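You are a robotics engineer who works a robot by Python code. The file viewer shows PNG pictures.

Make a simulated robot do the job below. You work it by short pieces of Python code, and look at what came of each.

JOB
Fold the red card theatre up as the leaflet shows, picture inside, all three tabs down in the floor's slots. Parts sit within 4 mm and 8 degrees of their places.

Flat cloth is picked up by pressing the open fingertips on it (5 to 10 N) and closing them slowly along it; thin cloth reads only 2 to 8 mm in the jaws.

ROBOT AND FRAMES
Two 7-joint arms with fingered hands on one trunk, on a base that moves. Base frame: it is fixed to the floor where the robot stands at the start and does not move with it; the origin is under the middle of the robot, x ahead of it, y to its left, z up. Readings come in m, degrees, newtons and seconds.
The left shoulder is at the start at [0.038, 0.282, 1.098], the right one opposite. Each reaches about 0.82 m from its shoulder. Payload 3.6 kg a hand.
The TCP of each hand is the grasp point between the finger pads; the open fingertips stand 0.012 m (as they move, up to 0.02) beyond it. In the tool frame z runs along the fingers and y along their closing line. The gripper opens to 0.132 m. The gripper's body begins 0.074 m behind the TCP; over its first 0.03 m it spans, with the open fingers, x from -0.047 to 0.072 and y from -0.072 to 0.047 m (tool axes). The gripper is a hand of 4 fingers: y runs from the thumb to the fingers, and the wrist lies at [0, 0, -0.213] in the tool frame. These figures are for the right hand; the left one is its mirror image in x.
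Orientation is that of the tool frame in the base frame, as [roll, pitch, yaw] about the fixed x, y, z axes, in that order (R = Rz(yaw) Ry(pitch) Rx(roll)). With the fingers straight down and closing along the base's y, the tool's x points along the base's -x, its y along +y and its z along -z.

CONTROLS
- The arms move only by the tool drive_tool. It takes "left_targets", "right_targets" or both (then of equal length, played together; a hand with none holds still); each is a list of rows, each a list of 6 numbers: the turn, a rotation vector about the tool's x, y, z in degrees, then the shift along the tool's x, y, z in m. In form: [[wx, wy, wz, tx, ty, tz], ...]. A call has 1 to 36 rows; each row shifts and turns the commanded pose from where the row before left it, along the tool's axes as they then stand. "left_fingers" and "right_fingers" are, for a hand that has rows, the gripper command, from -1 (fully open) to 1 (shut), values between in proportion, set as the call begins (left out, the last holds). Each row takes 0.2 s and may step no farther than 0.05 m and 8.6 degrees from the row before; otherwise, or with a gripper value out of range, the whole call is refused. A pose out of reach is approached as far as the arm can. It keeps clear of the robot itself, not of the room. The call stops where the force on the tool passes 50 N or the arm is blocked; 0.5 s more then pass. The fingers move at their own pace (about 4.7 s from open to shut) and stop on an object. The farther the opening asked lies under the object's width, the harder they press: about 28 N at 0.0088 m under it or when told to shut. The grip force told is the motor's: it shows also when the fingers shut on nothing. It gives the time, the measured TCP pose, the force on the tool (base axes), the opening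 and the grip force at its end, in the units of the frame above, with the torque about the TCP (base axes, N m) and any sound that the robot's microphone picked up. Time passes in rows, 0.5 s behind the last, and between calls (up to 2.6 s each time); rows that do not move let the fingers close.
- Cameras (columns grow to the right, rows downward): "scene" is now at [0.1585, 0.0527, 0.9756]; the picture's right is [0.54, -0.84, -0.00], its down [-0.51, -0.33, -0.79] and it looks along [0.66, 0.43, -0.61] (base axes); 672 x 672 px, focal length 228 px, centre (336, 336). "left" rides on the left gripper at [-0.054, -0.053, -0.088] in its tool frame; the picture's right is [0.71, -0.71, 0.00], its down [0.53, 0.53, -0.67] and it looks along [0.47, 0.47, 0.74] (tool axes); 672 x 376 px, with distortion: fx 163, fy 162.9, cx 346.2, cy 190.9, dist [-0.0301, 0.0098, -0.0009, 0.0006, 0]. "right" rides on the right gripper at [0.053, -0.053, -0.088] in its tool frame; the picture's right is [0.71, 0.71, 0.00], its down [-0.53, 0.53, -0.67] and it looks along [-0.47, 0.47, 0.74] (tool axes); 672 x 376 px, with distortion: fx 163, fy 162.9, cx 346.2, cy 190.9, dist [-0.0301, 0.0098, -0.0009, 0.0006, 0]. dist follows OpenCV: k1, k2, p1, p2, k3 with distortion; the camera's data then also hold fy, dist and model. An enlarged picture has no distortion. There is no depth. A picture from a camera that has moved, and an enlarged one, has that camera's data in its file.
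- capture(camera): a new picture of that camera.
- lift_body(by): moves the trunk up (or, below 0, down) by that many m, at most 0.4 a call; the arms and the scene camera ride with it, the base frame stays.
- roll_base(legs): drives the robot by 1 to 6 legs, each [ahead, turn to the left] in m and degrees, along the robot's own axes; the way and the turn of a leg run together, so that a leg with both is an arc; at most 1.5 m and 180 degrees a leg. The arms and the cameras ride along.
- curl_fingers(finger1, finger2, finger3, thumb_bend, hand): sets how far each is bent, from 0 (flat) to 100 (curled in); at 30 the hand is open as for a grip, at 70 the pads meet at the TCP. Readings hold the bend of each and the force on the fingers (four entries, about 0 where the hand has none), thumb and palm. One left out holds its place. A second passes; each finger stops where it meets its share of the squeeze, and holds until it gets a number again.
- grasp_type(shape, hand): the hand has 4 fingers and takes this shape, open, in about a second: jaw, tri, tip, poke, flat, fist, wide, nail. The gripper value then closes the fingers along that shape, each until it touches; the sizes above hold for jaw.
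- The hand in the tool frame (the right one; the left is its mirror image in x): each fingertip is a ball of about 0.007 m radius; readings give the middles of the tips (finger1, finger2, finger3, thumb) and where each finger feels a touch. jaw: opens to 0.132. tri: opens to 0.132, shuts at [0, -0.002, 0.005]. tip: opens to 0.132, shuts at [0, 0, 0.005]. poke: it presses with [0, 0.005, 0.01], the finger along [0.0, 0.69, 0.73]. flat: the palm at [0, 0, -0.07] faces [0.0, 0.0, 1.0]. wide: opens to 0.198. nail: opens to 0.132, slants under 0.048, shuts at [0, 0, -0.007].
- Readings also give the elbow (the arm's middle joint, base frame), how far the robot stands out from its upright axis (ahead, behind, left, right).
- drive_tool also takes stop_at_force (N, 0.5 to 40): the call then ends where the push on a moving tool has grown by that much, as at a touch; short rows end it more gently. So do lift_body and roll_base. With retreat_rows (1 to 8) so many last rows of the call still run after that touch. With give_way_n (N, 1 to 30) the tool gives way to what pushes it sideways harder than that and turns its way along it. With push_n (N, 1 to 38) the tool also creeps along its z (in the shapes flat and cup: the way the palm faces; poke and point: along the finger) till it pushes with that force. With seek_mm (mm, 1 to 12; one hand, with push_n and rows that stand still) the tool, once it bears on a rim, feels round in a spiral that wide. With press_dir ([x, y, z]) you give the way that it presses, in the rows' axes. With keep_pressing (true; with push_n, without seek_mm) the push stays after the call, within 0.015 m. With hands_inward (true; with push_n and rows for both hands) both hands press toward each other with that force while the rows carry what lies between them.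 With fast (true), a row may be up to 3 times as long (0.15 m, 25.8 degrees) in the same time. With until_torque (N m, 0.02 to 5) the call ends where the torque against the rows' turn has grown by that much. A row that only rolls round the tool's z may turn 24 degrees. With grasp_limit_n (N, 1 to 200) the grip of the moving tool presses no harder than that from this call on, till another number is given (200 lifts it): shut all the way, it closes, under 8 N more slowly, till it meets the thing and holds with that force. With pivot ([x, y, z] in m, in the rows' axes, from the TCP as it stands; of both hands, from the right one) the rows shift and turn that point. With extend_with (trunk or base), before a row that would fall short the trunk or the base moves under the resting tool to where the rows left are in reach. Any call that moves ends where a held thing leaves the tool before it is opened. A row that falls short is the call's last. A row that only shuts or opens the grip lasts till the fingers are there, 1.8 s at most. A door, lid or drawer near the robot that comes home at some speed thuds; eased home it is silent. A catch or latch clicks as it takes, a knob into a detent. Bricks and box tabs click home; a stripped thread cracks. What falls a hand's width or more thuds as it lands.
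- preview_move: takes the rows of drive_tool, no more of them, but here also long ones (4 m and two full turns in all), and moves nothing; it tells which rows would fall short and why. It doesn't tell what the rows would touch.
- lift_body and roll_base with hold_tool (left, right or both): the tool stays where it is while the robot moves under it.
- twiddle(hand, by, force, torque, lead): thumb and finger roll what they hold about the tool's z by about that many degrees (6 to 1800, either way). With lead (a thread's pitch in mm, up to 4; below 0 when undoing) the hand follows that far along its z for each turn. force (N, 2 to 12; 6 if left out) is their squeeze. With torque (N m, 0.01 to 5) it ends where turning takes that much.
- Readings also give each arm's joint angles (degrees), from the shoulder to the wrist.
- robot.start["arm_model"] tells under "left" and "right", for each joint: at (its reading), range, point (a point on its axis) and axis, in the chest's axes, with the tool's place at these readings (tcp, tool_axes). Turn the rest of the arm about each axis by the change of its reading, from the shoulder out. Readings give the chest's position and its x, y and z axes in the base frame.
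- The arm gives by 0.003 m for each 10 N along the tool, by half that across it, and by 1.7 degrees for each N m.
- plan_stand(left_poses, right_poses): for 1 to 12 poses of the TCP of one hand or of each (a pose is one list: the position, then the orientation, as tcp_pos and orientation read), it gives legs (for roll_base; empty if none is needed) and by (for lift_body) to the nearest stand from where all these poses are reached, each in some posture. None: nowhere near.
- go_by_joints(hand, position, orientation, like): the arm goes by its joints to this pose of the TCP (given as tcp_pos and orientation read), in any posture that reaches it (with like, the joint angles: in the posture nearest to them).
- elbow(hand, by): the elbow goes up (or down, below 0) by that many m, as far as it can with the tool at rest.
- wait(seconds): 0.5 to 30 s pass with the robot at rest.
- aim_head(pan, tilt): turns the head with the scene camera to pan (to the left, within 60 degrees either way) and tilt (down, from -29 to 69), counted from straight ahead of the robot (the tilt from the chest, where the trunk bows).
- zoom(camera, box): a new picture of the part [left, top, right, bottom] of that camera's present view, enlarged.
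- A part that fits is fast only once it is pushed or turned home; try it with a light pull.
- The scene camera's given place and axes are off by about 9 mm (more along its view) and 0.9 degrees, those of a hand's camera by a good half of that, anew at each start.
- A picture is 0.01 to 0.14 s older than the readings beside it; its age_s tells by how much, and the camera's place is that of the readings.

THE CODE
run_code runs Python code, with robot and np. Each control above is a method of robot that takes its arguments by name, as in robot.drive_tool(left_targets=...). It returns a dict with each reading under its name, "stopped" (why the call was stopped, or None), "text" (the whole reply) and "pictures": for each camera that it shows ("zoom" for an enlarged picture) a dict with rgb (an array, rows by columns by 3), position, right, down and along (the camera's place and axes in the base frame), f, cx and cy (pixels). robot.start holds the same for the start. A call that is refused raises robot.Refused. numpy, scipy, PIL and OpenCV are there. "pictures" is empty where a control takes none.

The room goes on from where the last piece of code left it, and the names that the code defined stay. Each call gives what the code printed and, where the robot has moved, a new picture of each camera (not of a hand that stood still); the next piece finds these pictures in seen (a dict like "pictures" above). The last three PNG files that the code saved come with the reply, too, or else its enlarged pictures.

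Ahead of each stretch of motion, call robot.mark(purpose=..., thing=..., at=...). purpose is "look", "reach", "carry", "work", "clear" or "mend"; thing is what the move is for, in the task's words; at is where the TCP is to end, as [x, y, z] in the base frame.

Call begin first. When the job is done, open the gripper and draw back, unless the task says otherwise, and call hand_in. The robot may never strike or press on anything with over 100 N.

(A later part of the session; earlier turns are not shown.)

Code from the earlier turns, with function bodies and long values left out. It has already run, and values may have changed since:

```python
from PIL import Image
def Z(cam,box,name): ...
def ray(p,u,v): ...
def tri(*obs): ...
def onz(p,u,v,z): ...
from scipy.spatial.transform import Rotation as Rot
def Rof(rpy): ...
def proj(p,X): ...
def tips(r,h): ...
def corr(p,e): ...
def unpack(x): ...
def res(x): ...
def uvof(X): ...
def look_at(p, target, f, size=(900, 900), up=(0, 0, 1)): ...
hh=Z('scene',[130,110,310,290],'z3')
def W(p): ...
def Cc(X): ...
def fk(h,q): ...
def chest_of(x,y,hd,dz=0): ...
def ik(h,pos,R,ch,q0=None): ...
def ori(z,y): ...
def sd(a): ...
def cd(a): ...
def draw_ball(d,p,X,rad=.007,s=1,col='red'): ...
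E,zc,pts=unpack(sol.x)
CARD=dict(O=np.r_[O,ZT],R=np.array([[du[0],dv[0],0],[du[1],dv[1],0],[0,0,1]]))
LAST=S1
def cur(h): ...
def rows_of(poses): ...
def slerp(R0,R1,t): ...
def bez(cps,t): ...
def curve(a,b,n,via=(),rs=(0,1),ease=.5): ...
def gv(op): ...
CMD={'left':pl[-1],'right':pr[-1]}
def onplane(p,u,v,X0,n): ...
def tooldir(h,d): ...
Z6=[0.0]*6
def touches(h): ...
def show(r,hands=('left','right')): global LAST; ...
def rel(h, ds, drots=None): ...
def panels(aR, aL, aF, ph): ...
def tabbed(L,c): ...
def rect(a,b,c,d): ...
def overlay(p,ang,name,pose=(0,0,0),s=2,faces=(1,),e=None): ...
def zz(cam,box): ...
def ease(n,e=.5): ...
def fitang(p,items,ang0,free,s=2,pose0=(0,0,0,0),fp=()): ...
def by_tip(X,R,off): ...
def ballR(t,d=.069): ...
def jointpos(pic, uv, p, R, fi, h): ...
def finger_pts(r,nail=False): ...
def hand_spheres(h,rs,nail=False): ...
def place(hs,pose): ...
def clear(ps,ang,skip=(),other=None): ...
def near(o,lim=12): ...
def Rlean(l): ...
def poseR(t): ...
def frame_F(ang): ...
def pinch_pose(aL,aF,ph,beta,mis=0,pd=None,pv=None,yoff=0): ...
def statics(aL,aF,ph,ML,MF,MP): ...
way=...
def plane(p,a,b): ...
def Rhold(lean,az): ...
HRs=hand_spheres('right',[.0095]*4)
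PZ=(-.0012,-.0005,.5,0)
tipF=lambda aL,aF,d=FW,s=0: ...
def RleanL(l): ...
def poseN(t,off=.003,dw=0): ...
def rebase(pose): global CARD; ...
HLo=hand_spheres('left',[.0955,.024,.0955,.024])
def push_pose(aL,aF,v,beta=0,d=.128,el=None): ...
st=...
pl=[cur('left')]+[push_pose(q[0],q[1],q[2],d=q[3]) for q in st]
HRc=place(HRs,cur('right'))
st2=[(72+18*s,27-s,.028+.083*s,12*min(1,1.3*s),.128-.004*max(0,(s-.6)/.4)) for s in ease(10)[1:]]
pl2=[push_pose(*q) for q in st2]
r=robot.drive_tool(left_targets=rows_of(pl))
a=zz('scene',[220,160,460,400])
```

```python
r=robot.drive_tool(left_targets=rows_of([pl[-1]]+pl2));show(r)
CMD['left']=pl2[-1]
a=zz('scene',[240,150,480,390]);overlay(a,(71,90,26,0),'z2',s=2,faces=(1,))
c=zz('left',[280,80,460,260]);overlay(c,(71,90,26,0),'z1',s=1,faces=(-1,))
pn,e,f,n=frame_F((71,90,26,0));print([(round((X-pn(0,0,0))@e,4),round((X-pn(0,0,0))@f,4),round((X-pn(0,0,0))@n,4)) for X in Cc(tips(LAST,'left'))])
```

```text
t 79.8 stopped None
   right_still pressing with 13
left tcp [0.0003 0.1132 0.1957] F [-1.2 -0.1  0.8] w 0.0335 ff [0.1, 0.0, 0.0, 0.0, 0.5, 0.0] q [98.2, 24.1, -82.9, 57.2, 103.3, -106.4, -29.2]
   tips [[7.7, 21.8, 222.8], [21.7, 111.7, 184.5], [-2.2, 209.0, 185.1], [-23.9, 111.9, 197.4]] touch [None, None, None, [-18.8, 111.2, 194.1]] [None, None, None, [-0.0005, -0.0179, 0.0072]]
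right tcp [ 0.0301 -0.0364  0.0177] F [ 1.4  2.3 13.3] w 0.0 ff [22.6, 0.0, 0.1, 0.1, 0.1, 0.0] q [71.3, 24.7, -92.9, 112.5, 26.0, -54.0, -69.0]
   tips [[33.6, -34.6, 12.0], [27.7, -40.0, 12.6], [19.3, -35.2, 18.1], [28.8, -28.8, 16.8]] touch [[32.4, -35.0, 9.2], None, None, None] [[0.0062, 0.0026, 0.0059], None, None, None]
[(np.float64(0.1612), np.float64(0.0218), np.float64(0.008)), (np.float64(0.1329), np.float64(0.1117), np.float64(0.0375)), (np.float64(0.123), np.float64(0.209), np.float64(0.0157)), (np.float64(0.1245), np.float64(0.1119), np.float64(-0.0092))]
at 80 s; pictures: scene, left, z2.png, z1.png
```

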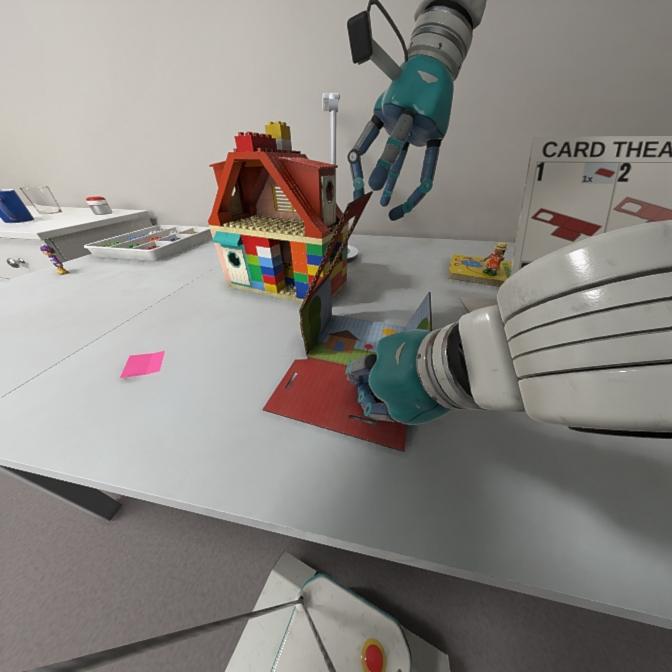

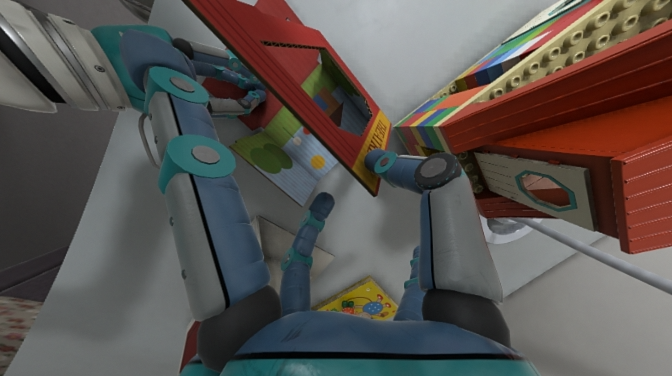

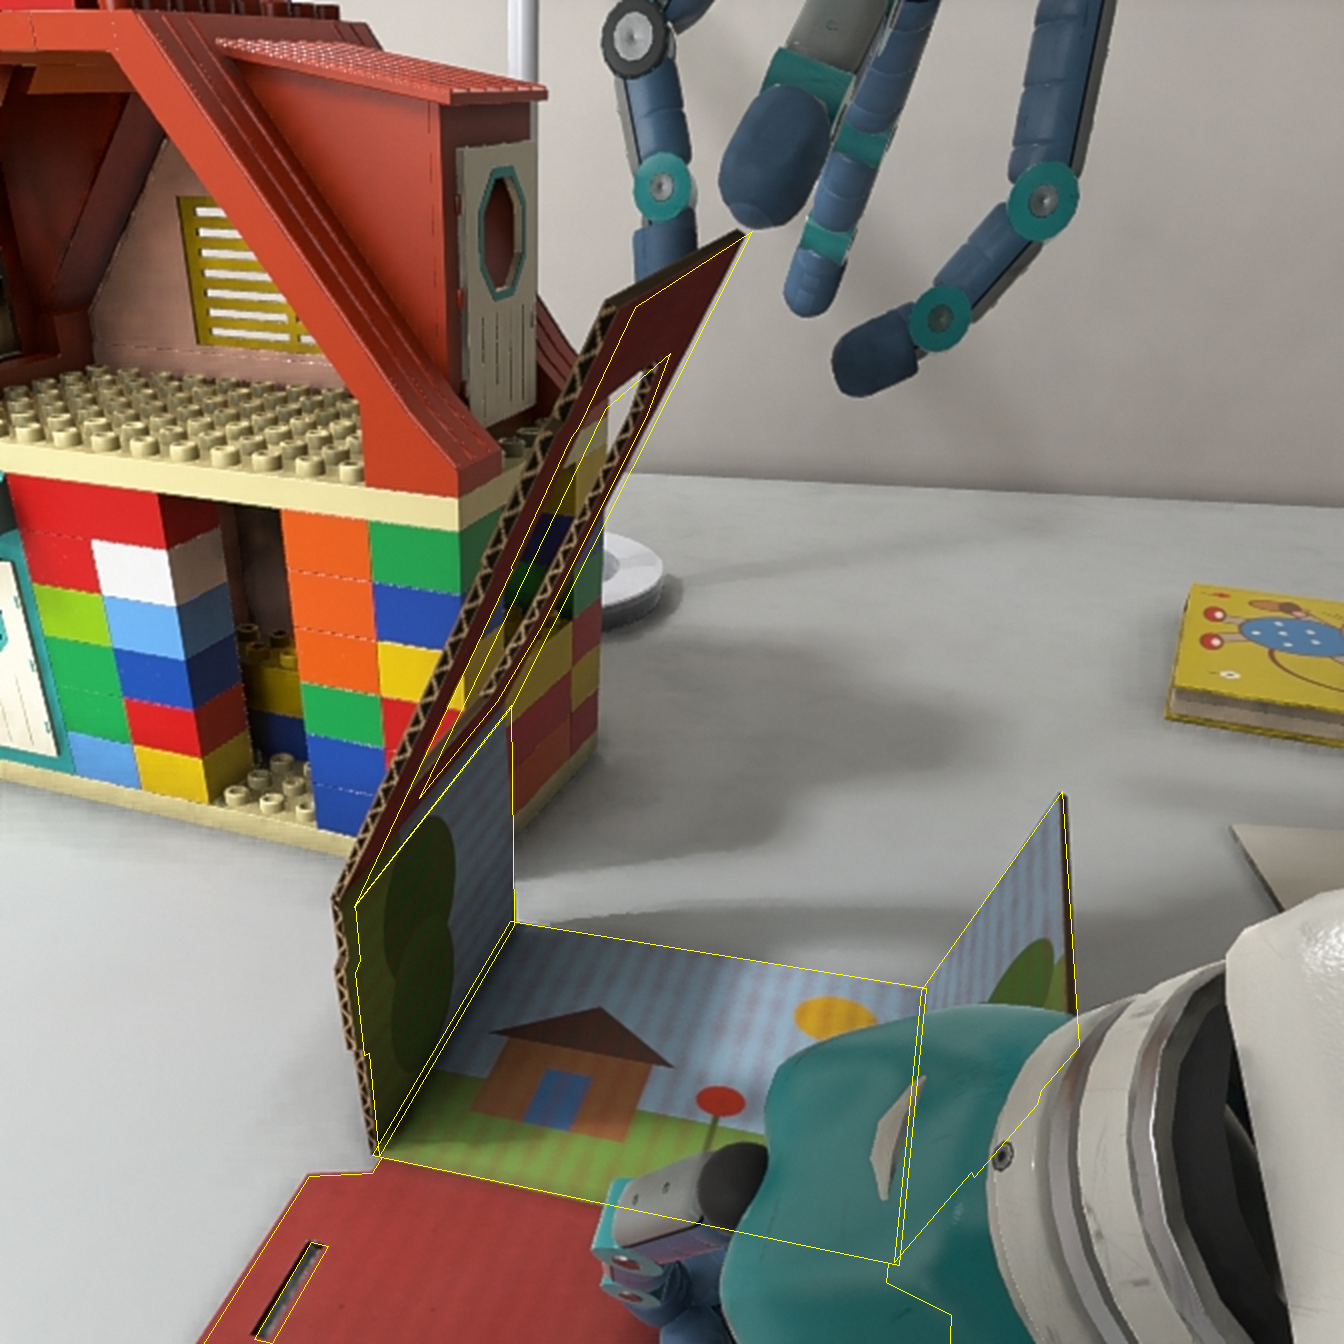

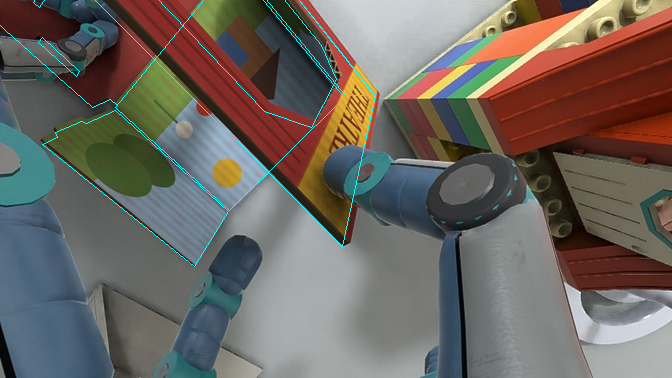

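```python
robot.mark(purpose='reach',thing='pinch the top corner of the front panel',at=pinch_pose(90,26,0,12,10)[0].tolist())
r=robot.drive_tool(left_targets=[[0,0,0,0,-.0026,.0004]]*6+[Z6]*3,left_fingers=1,grasp_limit_n=8);show(r)
print(r['left_fingertips'],r['left_finger_force'],r['left_bend'])
a=zz('scene',[240,150,480,390]);overlay(a,(71,90,26,0),'z2',s=2,faces=(1,))
c=zz('left',[280,80,460,260]);overlay(c,(71,90,26,0),'z1',s=1,faces=(-1,))
print([(round((X-pn(0,0,0))@e,4),round((X-pn(0,0,0))@f,4),round((X-pn(0,0,0))@n,4)) for X in Cc(tips(LAST,'left'))])
```

```text
t 82.1 stopped None
   left_mean force [-0.03, 0.45, 0.25]
   right_mean force [2.26, -0.02, 12.98]
   right_still pressing with 13
left tcp [-0.0142  0.1135  0.1989] F [-0.5 -0.8 -0.3] w 0.0138 ff [0.1, 2.3, 0.1, 0.0, 2.7, 0.0] q [97.6, 27.3, -82.5, 60.9, 103.1, -106.3, -28.7]
   tips [[-9.9, 31.9, 216.1], [-18.3, 113.5, 199.8], [-18.7, 195.8, 183.1], [-30.9, 113.4, 200.4]] touch [None, [-22.5, 113.6, 202.3], None, [-25.9, 112.5, 199.5]] [None, [-0.0001, -0.0089, -0.0009], None, [-0.0004, -0.0114, 0.0029]]
right tcp [ 0.0301 -0.0364  0.0178] F [ 0.8  1.6 13.4] w 0.0 ff [22.7, 0.0, 0.0, 0.0, 0.1, 0.1] q [71.3, 24.7, -92.9, 112.5, 26.0, -53.9, -69.0]
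   tips [[33.6, -34.6, 12.1], [27.7, -40.0, 12.7], [19.3, -35.2, 18.2], [28.8, -28.8, 16.9]] touch [[32.4, -33.6, 8.7], None, None, None] [[0.0067, 0.0016, 0.0069], None, None, None]
[[-0.0835, -0.0005, 0.0], [0.0, -0.0042, 0.0003], [0.0839, -0.0001, -0.0014], [0.0005, -0.0165, 0.0032]] 7.9 [19.0, 76.0, 18.0, 61.0]
[(np.float64(0.1475), np.float64(0.0319), np.float64(-0.0048)), (np.float64(0.1291), np.float64(0.1135), np.float64(-0.0052)), (np.float64(0.1139), np.float64(0.1958), np.float64(0.0018)), (np.float64(0.1242), np.float64(0.1134), np.float64(-0.0168))]
at 82 s; pictures: scene, left, z2.png, z1.png
```

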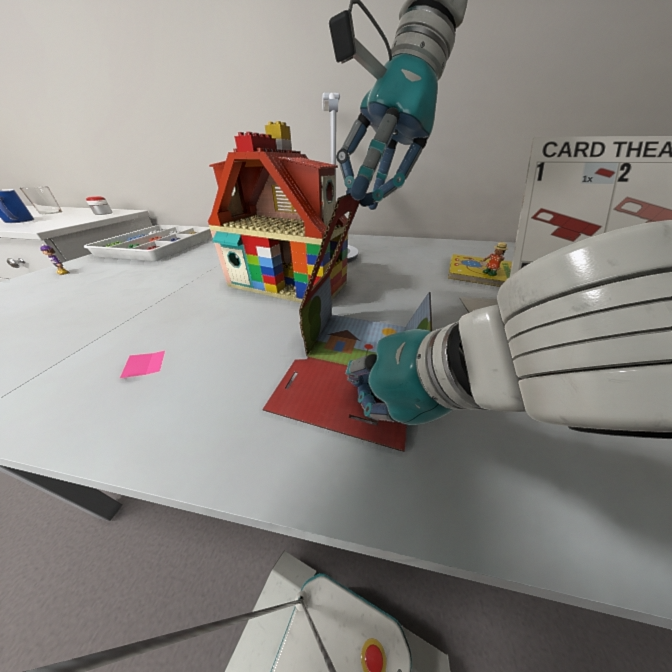

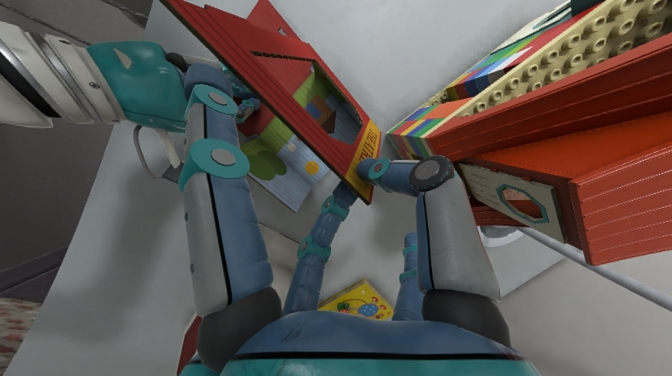

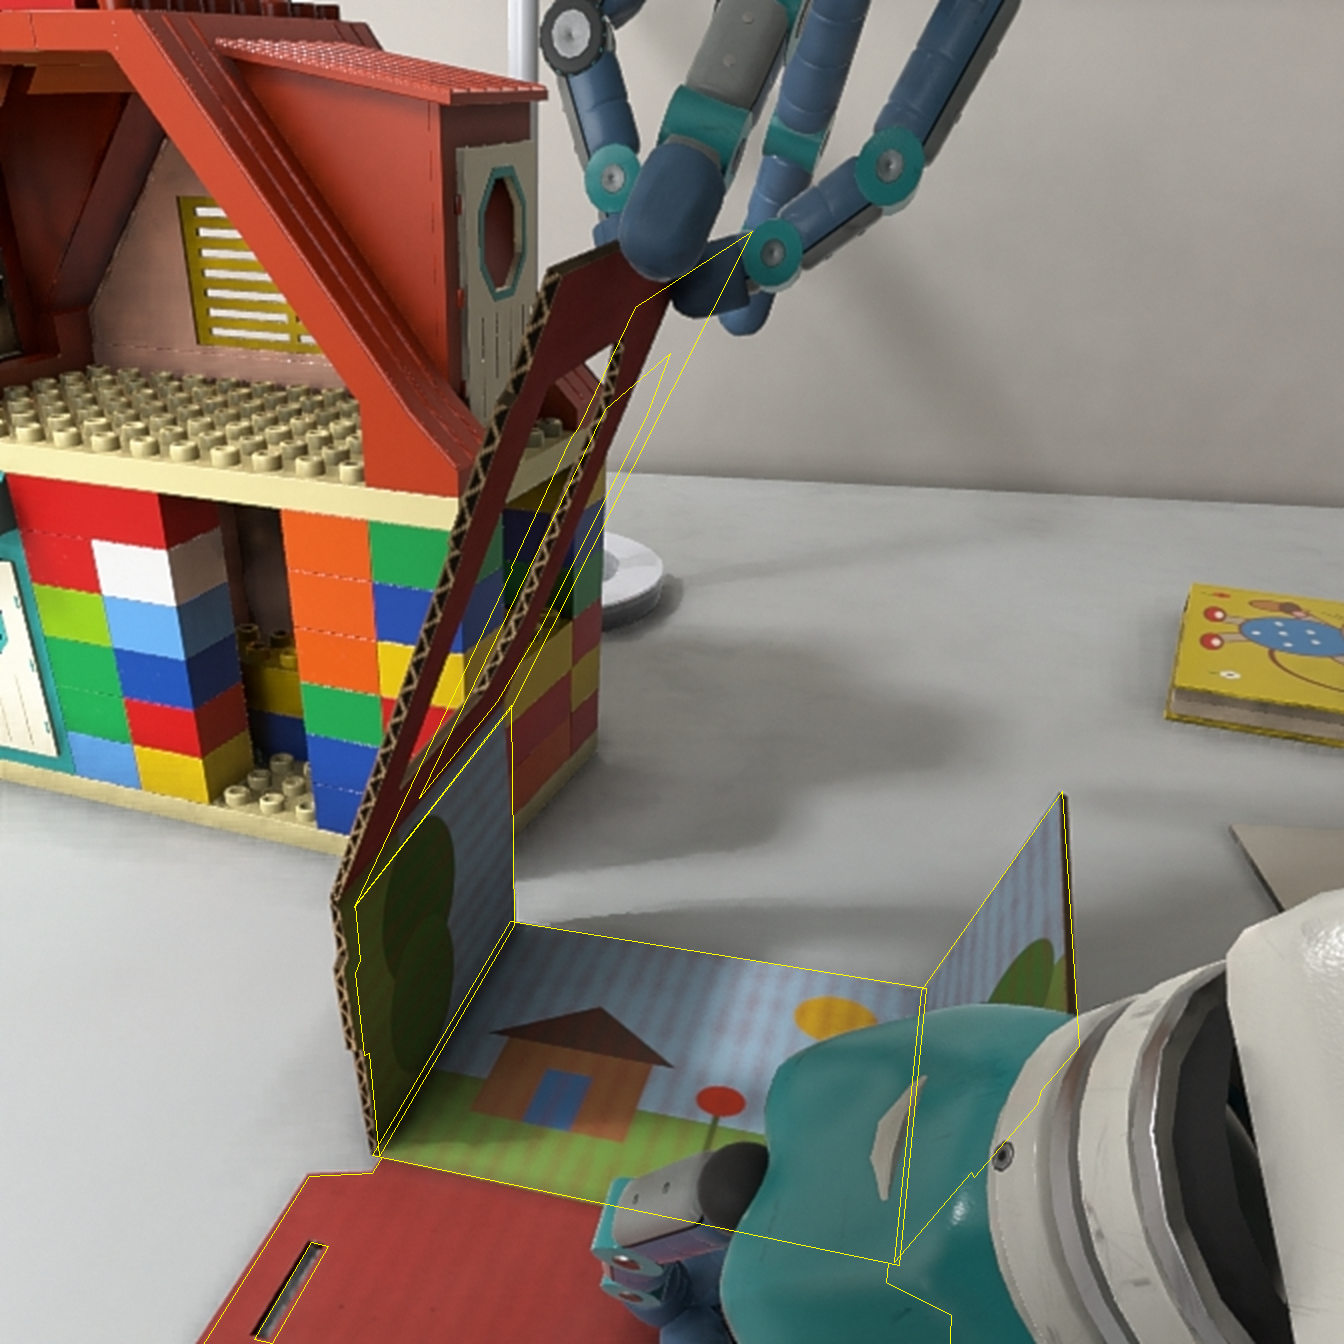

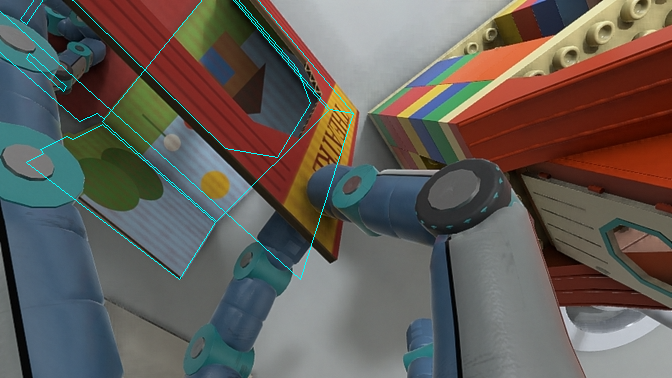

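```python
r=robot.drive_tool(left_targets=[Z6]*3,left_fingers=1,grasp_limit_n=16);show(r)
print(r['left_fingertips'],r['left_finger_force'],r['left_bend'])
a=zz('scene',[270,120,430,280]);Image.fromarray(a['rgb']).save('z2.png')
c=zz('left',[300,120,420,220]);Image.fromarray(c['rgb']).save('z1.png')
```

```text
t 83.0 stopped None
   left_mean force [0.09, 0.15, 1.13]
   right_mean force [2.5, 0.17, 13.39]
   right_still pressing with 13
left tcp [-0.0141  0.1136  0.1992] F [-1.3  0.9  2.3] w 0.0102 ff [0.1, 10.9, 0.1, 0.0, 11.6, 0.0] q [97.7, 27.2, -82.5, 60.8, 103.1, -106.4, -28.7]
   tips [[-11.0, 37.8, 210.6], [-19.0, 113.8, 200.4], [-19.4, 186.6, 180.1], [-30.4, 112.8, 201.5]] touch [None, [-23.2, 113.2, 201.4], None, [-26.4, 112.7, 198.8]] [None, [-0.0003, -0.0093, 0.0005], None, [-0.0001, -0.0117, 0.004]]
right tcp [ 0.0301 -0.0364  0.0177] F [ 1.5  1.3 12.9] w 0.0 ff [21.5, 0.0, 0.1, 0.0, 0.0, 0.0] q [71.3, 24.7, -92.9, 112.5, 26.0, -54.0, -69.0]
   tips [[33.7, -34.6, 12.0], [27.8, -40.1, 12.6], [19.4, -35.2, 18.1], [28.8, -28.9, 16.8]] touch [[32.8, -33.8, 9.5], None, None, None] [[0.0065, 0.0013, 0.006], None, None, None]
[[-0.0766, 0.0, 0.0045], [0.0002, -0.005, 0.0002], [0.0755, 0.0001, 0.0039], [-0.0003, -0.0163, 0.0025]] 15.6 [27.0, 76.0, 27.0, 63.0]
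at 83 s; pictures: scene, left, z2.png, z1.png
```

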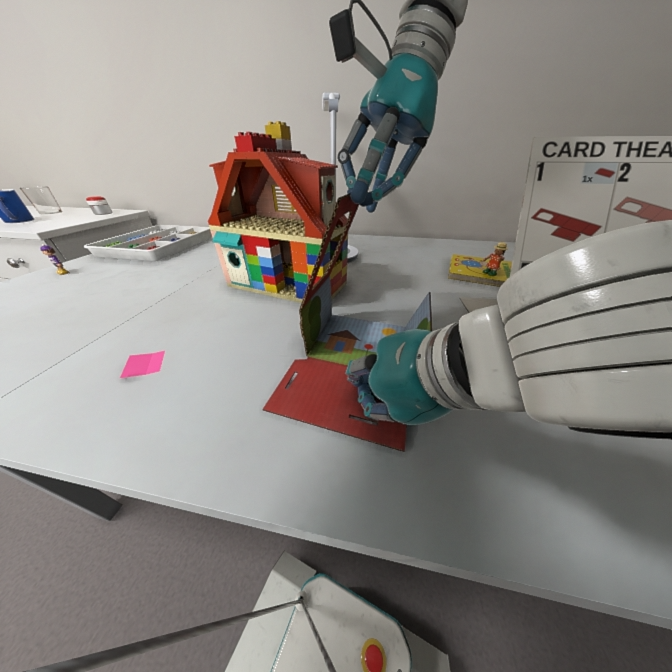

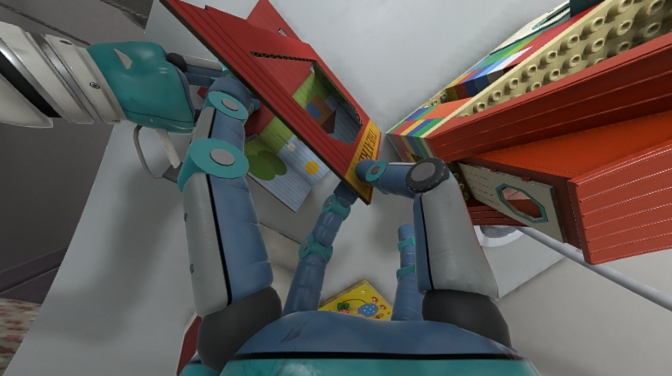

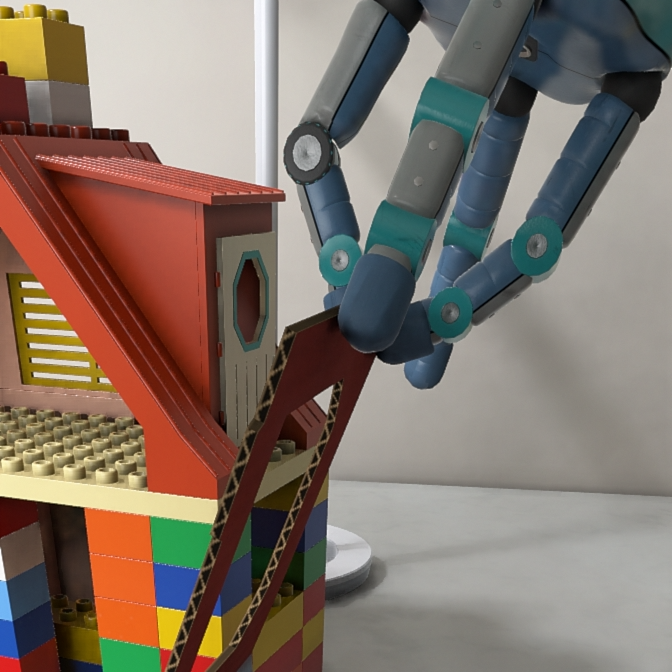

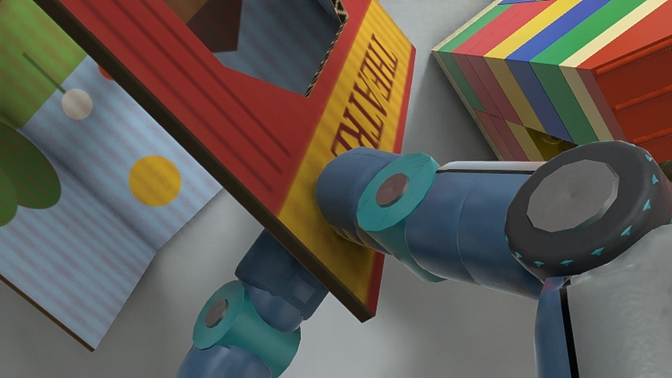

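```python
a=zz('scene',[240,150,480,390]);overlay(a,(71,89,21.5,0),'z2',s=2,faces=(1,))
PP=np.array([0,-.0105,.002])
p0,R0=cur('left');X=Cc(p0+R0@PP);print('pinch',X)
pn,e,f,n=frame_F((71,89,21.5,0));o_=pn(0,0,0);print((X-o_)@e,(X-o_)@f,(X-o_)@n)
def hand_spheres2(h,fp):
    global finger_pts
    old=finger_pts;finger_pts=lambda r,nail=False: r if isinstance(r,np.ndarray) else old(r)
    try: return hand_spheres(h,fp)
    finally: finger_pts=old
F2=np.array([[.034,-.075],[.036,-.030],[.012,-.009],[-.003,.0005]]);F4=np.array([[.034,-.075],[.047,-.0335],[.030,-.010],[.018,.003]])
HLp=hand_spheres2('left',[.076,F2,.076,F4])
PD,PV=.127,.113
def pinch_pose(aL,aF,ph,beta,mis=0):
    pn,_,_,_=frame_F((71,aL,aF,ph));_,e,f,n=frame_F((71,aL,aF-mis,ph))
    R=ori(-(cd(beta)*e+sd(beta)*f),n)
    return (W(pn(PD,PV,0))-R@PP,R)
way=[(89,21.5,0,12,3.7),(86,33,0,12,7),(86,36,20,28,7),(86,47,42,46,7),(86,66,57,60,6),(87,88,68,72,3),(90,90,80,78,0),(90,90,90,78,0)]
RB=Rhold(46,-25);F1R=np.array([.0075,.0015,.006])
poseB=by_tip((.066,-.086,.0115),RB,F1R);print(Cc(poseB[0]))
for w_ in way:
    ps=pinch_pose(*w_);L_=place(HLp,ps)
    print(w_,Cc(ps[0]),(-ps[1][:,2]@CARD['R']).round(2),statics(*w_[:3],.08*(w_[0]-42)/47,np.interp(w_[1],[14,38,90],[0,.105,.08]),np.interp(w_[2],[30,90],[.12,.085])))
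    print('     L',near(clear(L_,(71,*w_[:3]),[('F','f2_2'),('F','f4_2')]),14),'R',near(clear(place(HRs,poseB),(71,*w_[:3]),[('G',''),('table','')],L_),40))
```

```text
pinch [-0.0247  0.1132  0.2003]
0.1277240478389614 0.11321467676019001 0.0022685536393187177
[ 0.0641 -0.0898  0.0202]
(89, 21.5, 0, 12, 3.7) [-0.0165  0.1134  0.1992] [0.28 0.21 0.94] (array([ 0.58, -0.15,  0.8 ]), array([-0.171,  0.15 ]))
     L {'F': (1, 'f1_2_1.0')} R {}
(86, 33, 0, 12, 7) [-0.0037  0.1134  0.1902] [0.37 0.21 0.91] (array([-0.01, -1.44, -1.36]), array([-0.015, -0.089]))
     L {'F': (1, 'f1_2_1.0')} R {}
(86, 36, 20, 28, 7) [0.0018 0.0439 0.2139] [0.37 0.17 0.91] (array([-0.15, -0.98, -2.13]), array([-0.024, -0.057]))
     L {'F': (11, 'f4_1_1.0')} R {'R': (31, 'f4_0_1.0')}
(86, 47, 42, 46, 7) [ 0.0201 -0.0272  0.2026] [0.41 0.16 0.9 ] (array([-0.22, -0.23, -2.09]), array([-0.011, -0.054]))
     L {'F': (11, 'f4_1_1.0')} R {'R': (13, 'f4_0_1.0')}
(86, 66, 57, 60, 6) [ 0.043  -0.0477  0.1691] [0.41 0.24 0.88] (array([-0.15, -0.05, -1.72]), array([ 0.022, -0.061]))
     L {'F': (11, 'f4_1_1.0')} R {'R': (12, 'f4_0_1.0'), 'F': (7, 'f3_0_0.9'), 'other': (32, 'wrist', 'f1_2_1.0')}
(87, 88, 68, 72, 3) [ 0.0542 -0.0318  0.1381] [0.31 0.32 0.9 ] (array([-0.02, -0.11, -1.97]), array([ 0.051, -0.05 ]))
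     L {'F': (10, 'f3_2_1.0')} R {'R': (8, 'f1_1_0.6'), 'F': (2, 'f4_1_1.0'), 'other': (21, 'palm', 'f1_2_1.0')}
(90, 90, 80, 78, 0) [ 0.0572 -0.0486  0.1266] [0.21 0.17 0.96] (array([ 0.02,  0.27, -2.1 ]), array([ 0.058, -0.043]))
     L {'F': (3, 'f3_2_1.0')} R {'R': (0, 'f1_1_0.6'), 'F': (-8, 'f4_2_0.5'), 'other': (16, 'cam', 'f1_2_1.0')}
(90, 90, 90, 78, 0) [ 0.0572 -0.0696  0.1163] [0.21 0.   0.98] (array([ 0.02,  0.63, -1.95]), array([ 0.058, -0.043]))
     L {'F': (3, 'f3_2_1.0')} R {'R': (-9, 'f4_0_0.4'), 'F': (-8, 'f4_2_1.0'), 'other': (2, 'palm', 'f1_2_0.5')}
at 83 s; pictures: z2.png
```

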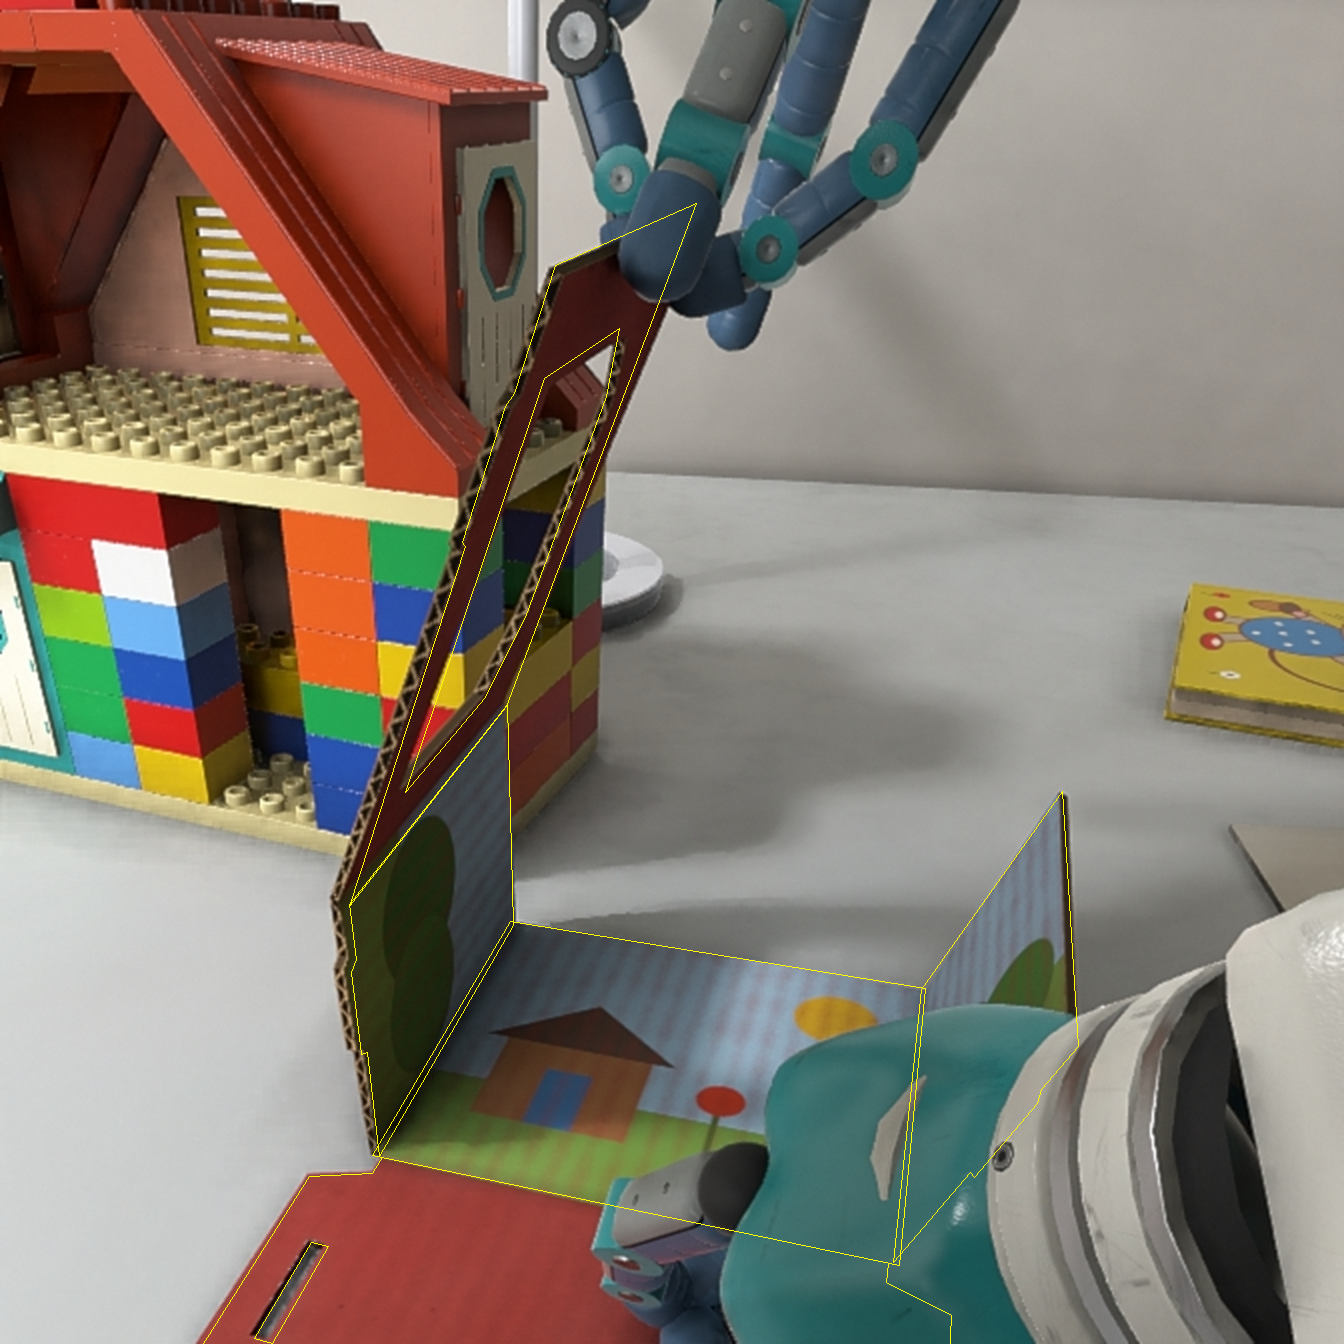

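```python
PP=np.array([0,-.012,.002]);PD=.1275
goal=pinch_pose(84,36,0,13,8)
robot.mark(purpose='work',thing='fold the front panel over',at=goal[0].tolist())
pl=curve(cur('left'),goal,4)
r=robot.drive_tool(left_targets=rows_of(pl));show(r);print(r['left_fingertips'],r['left_bend'])
CMD['left']=goal
RB=Rhold(47,-27);poseB=by_tip((.068,-.087,.0135),RB,F1R)
p0,R0=cur('right');st_=(p0-[0,0,.004],R0)
pr=curve(st_,poseB,8,via=[p0+[0,0,.022],poseB[0]+[0,0,.016]],rs=(.15,.9))
print(robot.preview_move(right_targets=rows_of(pr))['text'])
a=zz('scene',[240,150,480,390]);overlay(a,(71,84,36,0),'z2',s=1,faces=(1,))
```

```text
t 84.3 stopped None
   right_still pressing with 13
left tcp [-0.0032  0.1127  0.187 ] F [0.  2.2 2. ] w 0.0099 ff [0.1, 11.6, 0.0, 0.0, 12.8, 0.0] q [100.2, 20.5, -89.7, 52.5, 105.9, -107.5, -30.5]
   tips [[1.2, 39.0, 198.7], [-8.2, 112.4, 187.3], [-11.1, 185.4, 167.7], [-19.2, 111.8, 190.9]] touch [None, [-10.3, 113.0, 189.9], None, [-15.2, 111.8, 189.1]] [None, [0.0003, -0.0076, -0.0001], None, [-0.0002, -0.0119, 0.0027]]
right tcp [ 0.0301 -0.0364  0.0177] F [ 2.3  0.7 13.3] w 0.0 ff [21.8, 0.0, 0.1, 0.0, 0.1, 0.1] q [71.3, 24.7, -93.0, 112.4, 25.9, -53.9, -68.9]
   tips [[33.7, -34.6, 12.0], [27.8, -40.1, 12.6], [19.4, -35.2, 18.1], [28.8, -28.9, 16.8]] touch [[33.2, -33.8, 10.3], None, None, None] [[0.0065, 0.0009, 0.0052], None, None, None]
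[[-0.0746, -0.0004, 0.0044], [0.0001, -0.0047, 0.0016], [0.0755, 0.0001, 0.0039], [-0.0003, -0.0163, 0.0025]] [27.0, 76.0, 27.0, 62.0]
every row is in reach
right fingertips at the last pose, as now bent (base frame): [[0.425, 0.239, 0.753], [0.416, 0.238, 0.753], [0.414, 0.247, 0.759], [0.425, 0.244, 0.759]]
at 84 s; pictures: scene, left, z2.png
```

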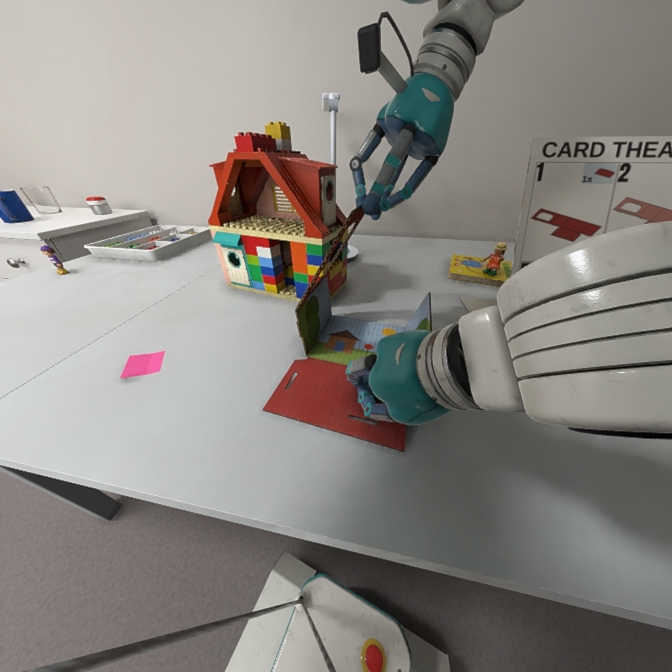

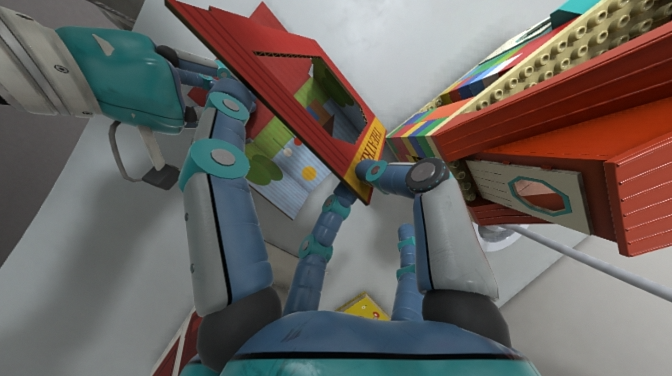

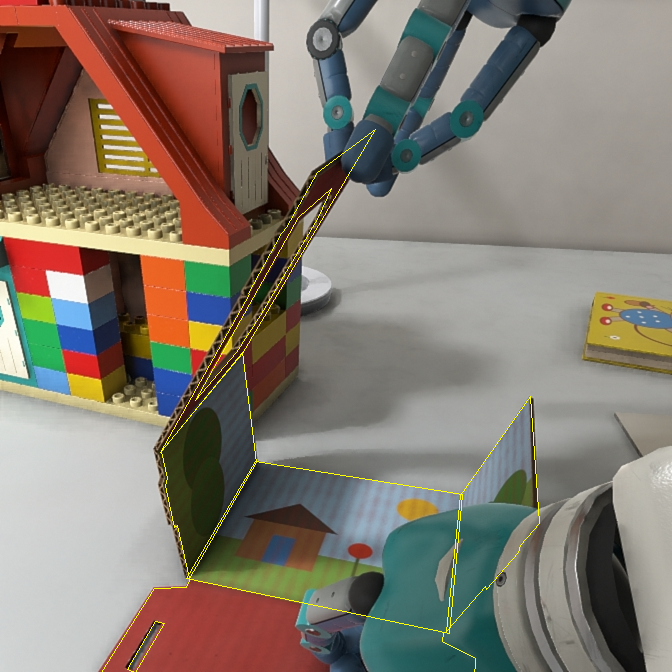

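```python
robot.mark(purpose='reach',thing='near corner of the floor',at=poseB[0].tolist())
r=robot.drive_tool(right_targets=rows_of(pr));show(r)
robot.mark(purpose='work',thing='hold the floor down',at=(poseB[0]-[0,0,.003]).tolist())
r=robot.drive_tool(right_targets=[Z6]*4,push_n=12,press_dir=tooldir('right',(0,0,-1)),keep_pressing=True);show(r)
a=zz('scene',[220,180,520,480]);overlay(a,(71,84,36,0),'z2',s=2,faces=(1,))
```

```text
t 86.4 stopped None
left tcp [-0.0036  0.1129  0.1868] F [0.4 1.7 2.3] w 0.0098 ff [0.0, 12.1, 0.0, 0.0, 13.3, 0.0] q [100.2, 20.6, -89.7, 52.7, 105.8, -107.4, -30.4]
   tips [[0.8, 39.2, 198.6], [-8.5, 112.6, 187.1], [-11.4, 185.5, 167.4], [-19.6, 112.0, 190.7]] touch [None, [-12.2, 113.4, 189.9], None, [-16.3, 111.9, 188.8]] [None, [0.0006, -0.0092, 0.0002], None, [-0.0003, -0.0125, 0.0031]]
right tcp [ 0.0666 -0.0915  0.0206] F [-0.6  0.4 -0.2] w 0.0 ff [0.0, 0.0, 0.0, 0.0, 0.0, 0.0] q [66.8, 36.7, -97.3, 124.3, 14.8, -42.6, -74.5]
   tips [[69.8, -86.2, 13.1], [64.1, -95.8, 14.1], [56.0, -92.9, 21.9], [63.5, -84.5, 20.3]] touch [None, None, None, None] None
t 87.9 stopped None
   left_mean force [1.16, 0.26, 2.53]
   right_mean force [1.7, -1.72, 10.47]
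   right_still pressing with 12
left tcp [-0.0035  0.1126  0.1867] F [0.7 1.5 3.3] w 0.0097 ff [0.0, 12.0, 0.0, 0.0, 13.3, 0.0] q [100.2, 20.6, -89.7, 52.7, 105.8, -107.4, -30.5]
   tips [[0.8, 38.9, 198.4], [-8.5, 112.3, 187.0], [-11.2, 185.3, 167.4], [-19.5, 111.7, 190.6]] touch [None, [-11.5, 113.2, 189.7], None, [-15.9, 111.7, 187.7]] [None, [0.0006, -0.0085, 0.0001], None, [0.0, -0.0119, 0.0038]]
right tcp [ 0.0666 -0.0914  0.0172] F [ 1.2  0.8 11.6] w 0.0 ff [0.1, 0.0, 0.0, 0.0, 0.0, 0.1] q [66.4, 36.7, -97.4, 123.8, 14.1, -41.9, -74.7]
   tips [[68.4, -87.4, 11.2], [64.8, -95.2, 11.2], [56.0, -92.8, 18.6], [63.5, -84.4, 17.0]] touch [None, None, None, None] None
at 88 s; pictures: scene, right, z2.png
```

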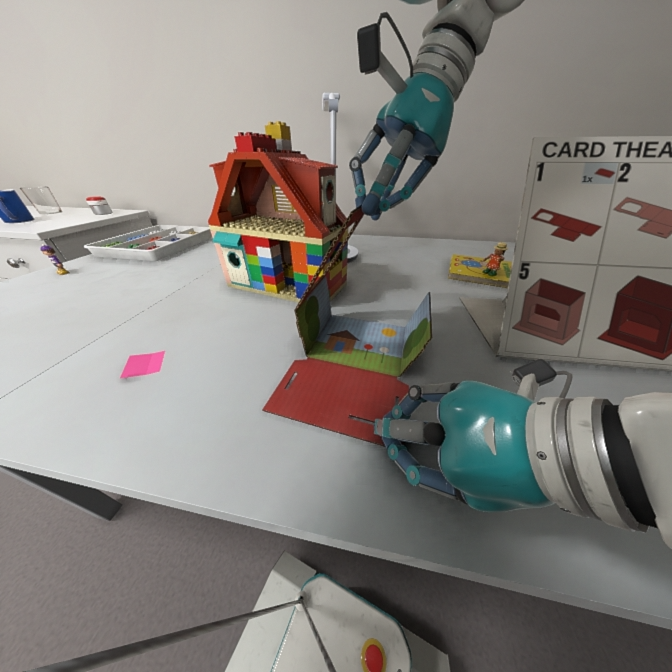

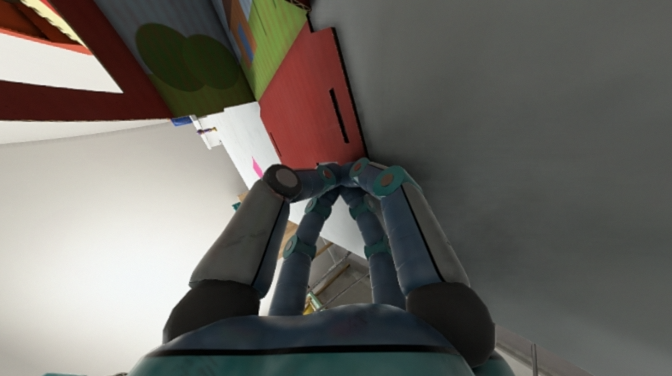

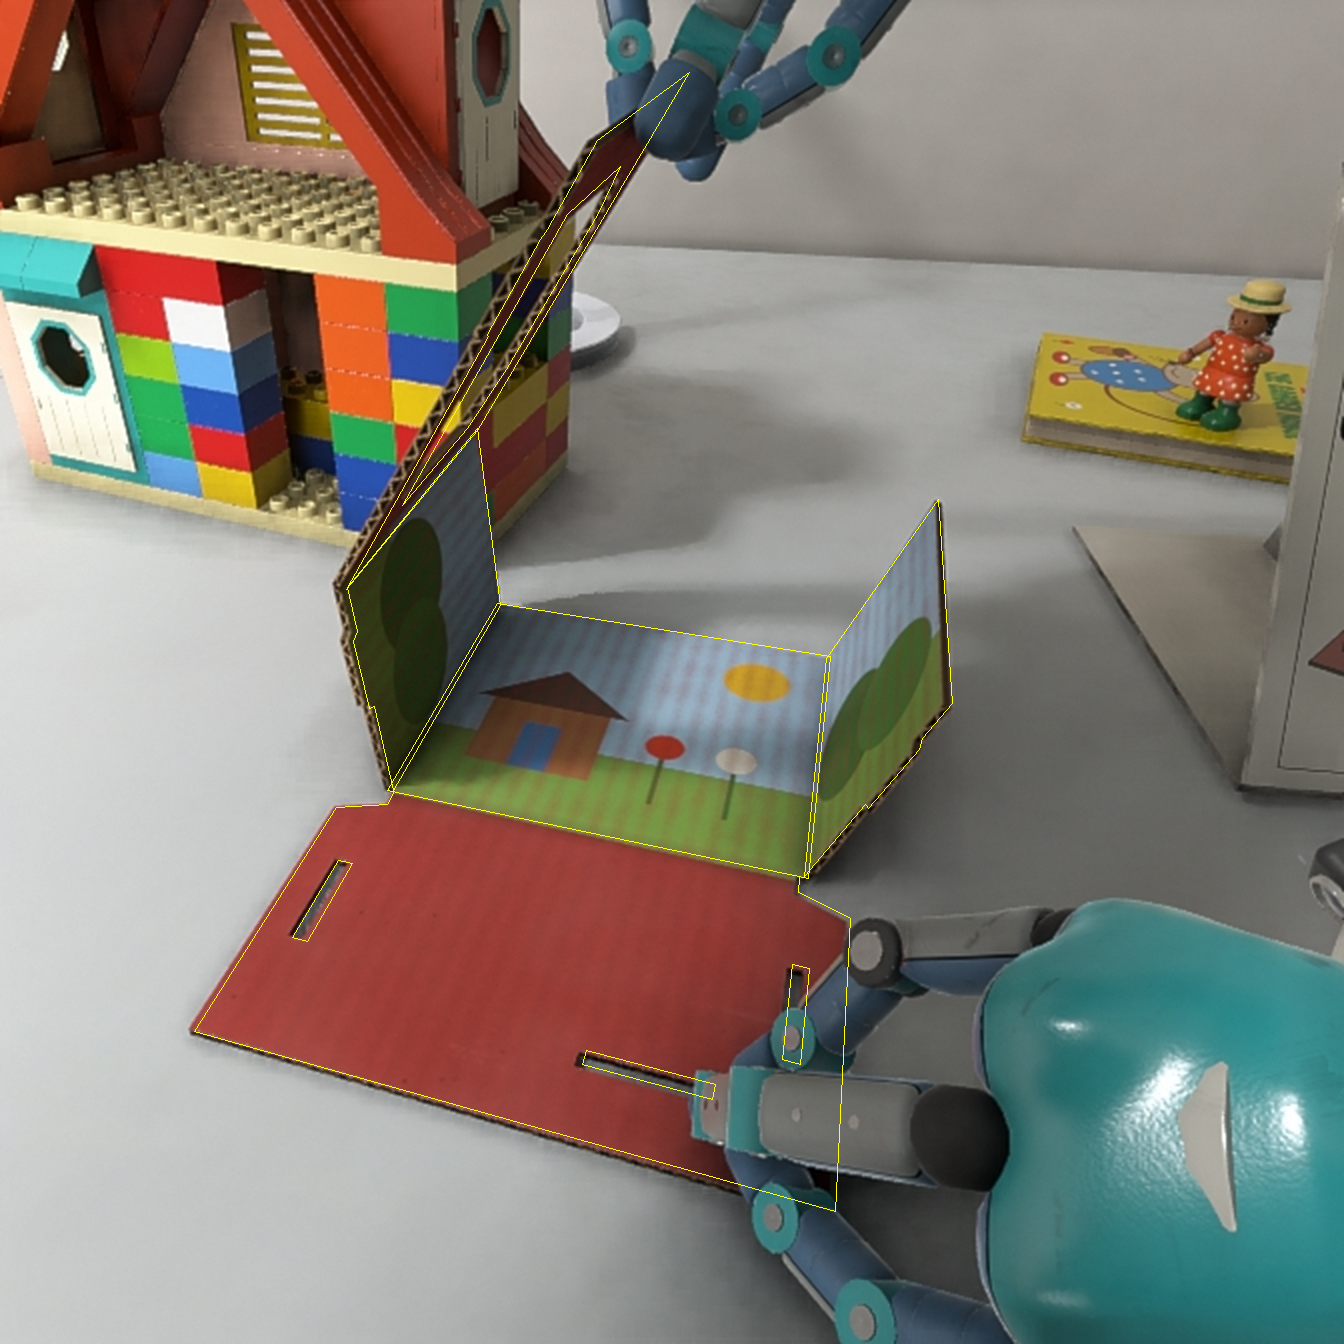

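```python
from scipy.interpolate import PchipInterpolator
way=np.array([(84,36,0,13,8),(84,38,20,28,7),(85,47,42,46,7),(86,62,54,57,7),(87,86,68,72,4),(89,90,78,77,1)],float)
WI=PchipInterpolator(way[:,2],way)
pl=[pinch_pose(*WI(p_)) for p_ in 24*ease(8)]
plb=[pinch_pose(*WI(p_)) for p_ in 24+28*ease(9)]
print(robot.preview_move(left_targets=rows_of(pl+plb[1:]))['text'])
robot.mark(purpose='work',thing='tip the walls up onto the floor',at=plb[-1][0].tolist())
r=robot.drive_tool(left_targets=rows_of(pl));show(r);print(r['left_fingertips'],r['left_torque'])
a=zz('scene',[220,160,520,460]);overlay(a,(71,*WI(24)[:3]),'z2',s=2,faces=(1,))
c=zz('left',[300,120,420,220]);Image.fromarray(c['rgb']).save('z1.png')
c=zz('right',[300,110,420,210]);Image.fromarray(c['rgb']).save('z3.png')
```

```text
every row is in reach
left fingertips at the last pose, as now bent (base frame): [[0.418, 0.22, 0.905], [0.442, 0.29, 0.919], [0.473, 0.36, 0.923], [0.432, 0.293, 0.922]]
t 90.0 stopped None
   right_still pressing with 12
left tcp [0.0002 0.0285 0.2149] F [-0.4  0.5  2.5] w 0.0097 ff [0.0, 11.3, 0.1, 0.1, 12.2, 0.0] q [106.6, 30.0, -90.8, 83.5, 113.2, -101.4, 0.7]
   tips [[15.3, -44.7, 216.5], [-4.6, 27.8, 216.4], [-18.4, 101.2, 205.8], [-15.8, 25.8, 218.3]] touch [None, [-7.7, 27.2, 218.6], None, [-11.4, 26.0, 216.4]] [None, [0.0003, -0.0089, -0.0002], None, [0.0001, -0.0115, 0.0034]]
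right tcp [ 0.0664 -0.0915  0.0172] F [ 1.3 -0.1 11.6] w 0.0 ff [18.7, 0.1, 0.1, 0.0, 0.1, 0.0] q [66.4, 36.6, -97.4, 123.8, 14.1, -41.8, -74.7]
   tips [[68.2, -87.5, 11.2], [64.5, -95.3, 11.3], [55.8, -93.0, 18.6], [63.3, -84.5, 17.0]] touch [[66.6, -89.4, 8.7], None, None, None] [[0.0054, 0.0026, 0.0064], None, None, None]
[[-0.0746, -0.0004, 0.0044], [0.0003, -0.0051, 0.0006], [0.0755, 0.0001, 0.0039], [0.0008, -0.0162, 0.0034]] [0.12, 0.01, -0.03]
at 90 s; pictures: scene, left, z2.png, z1.png, z3.png
```

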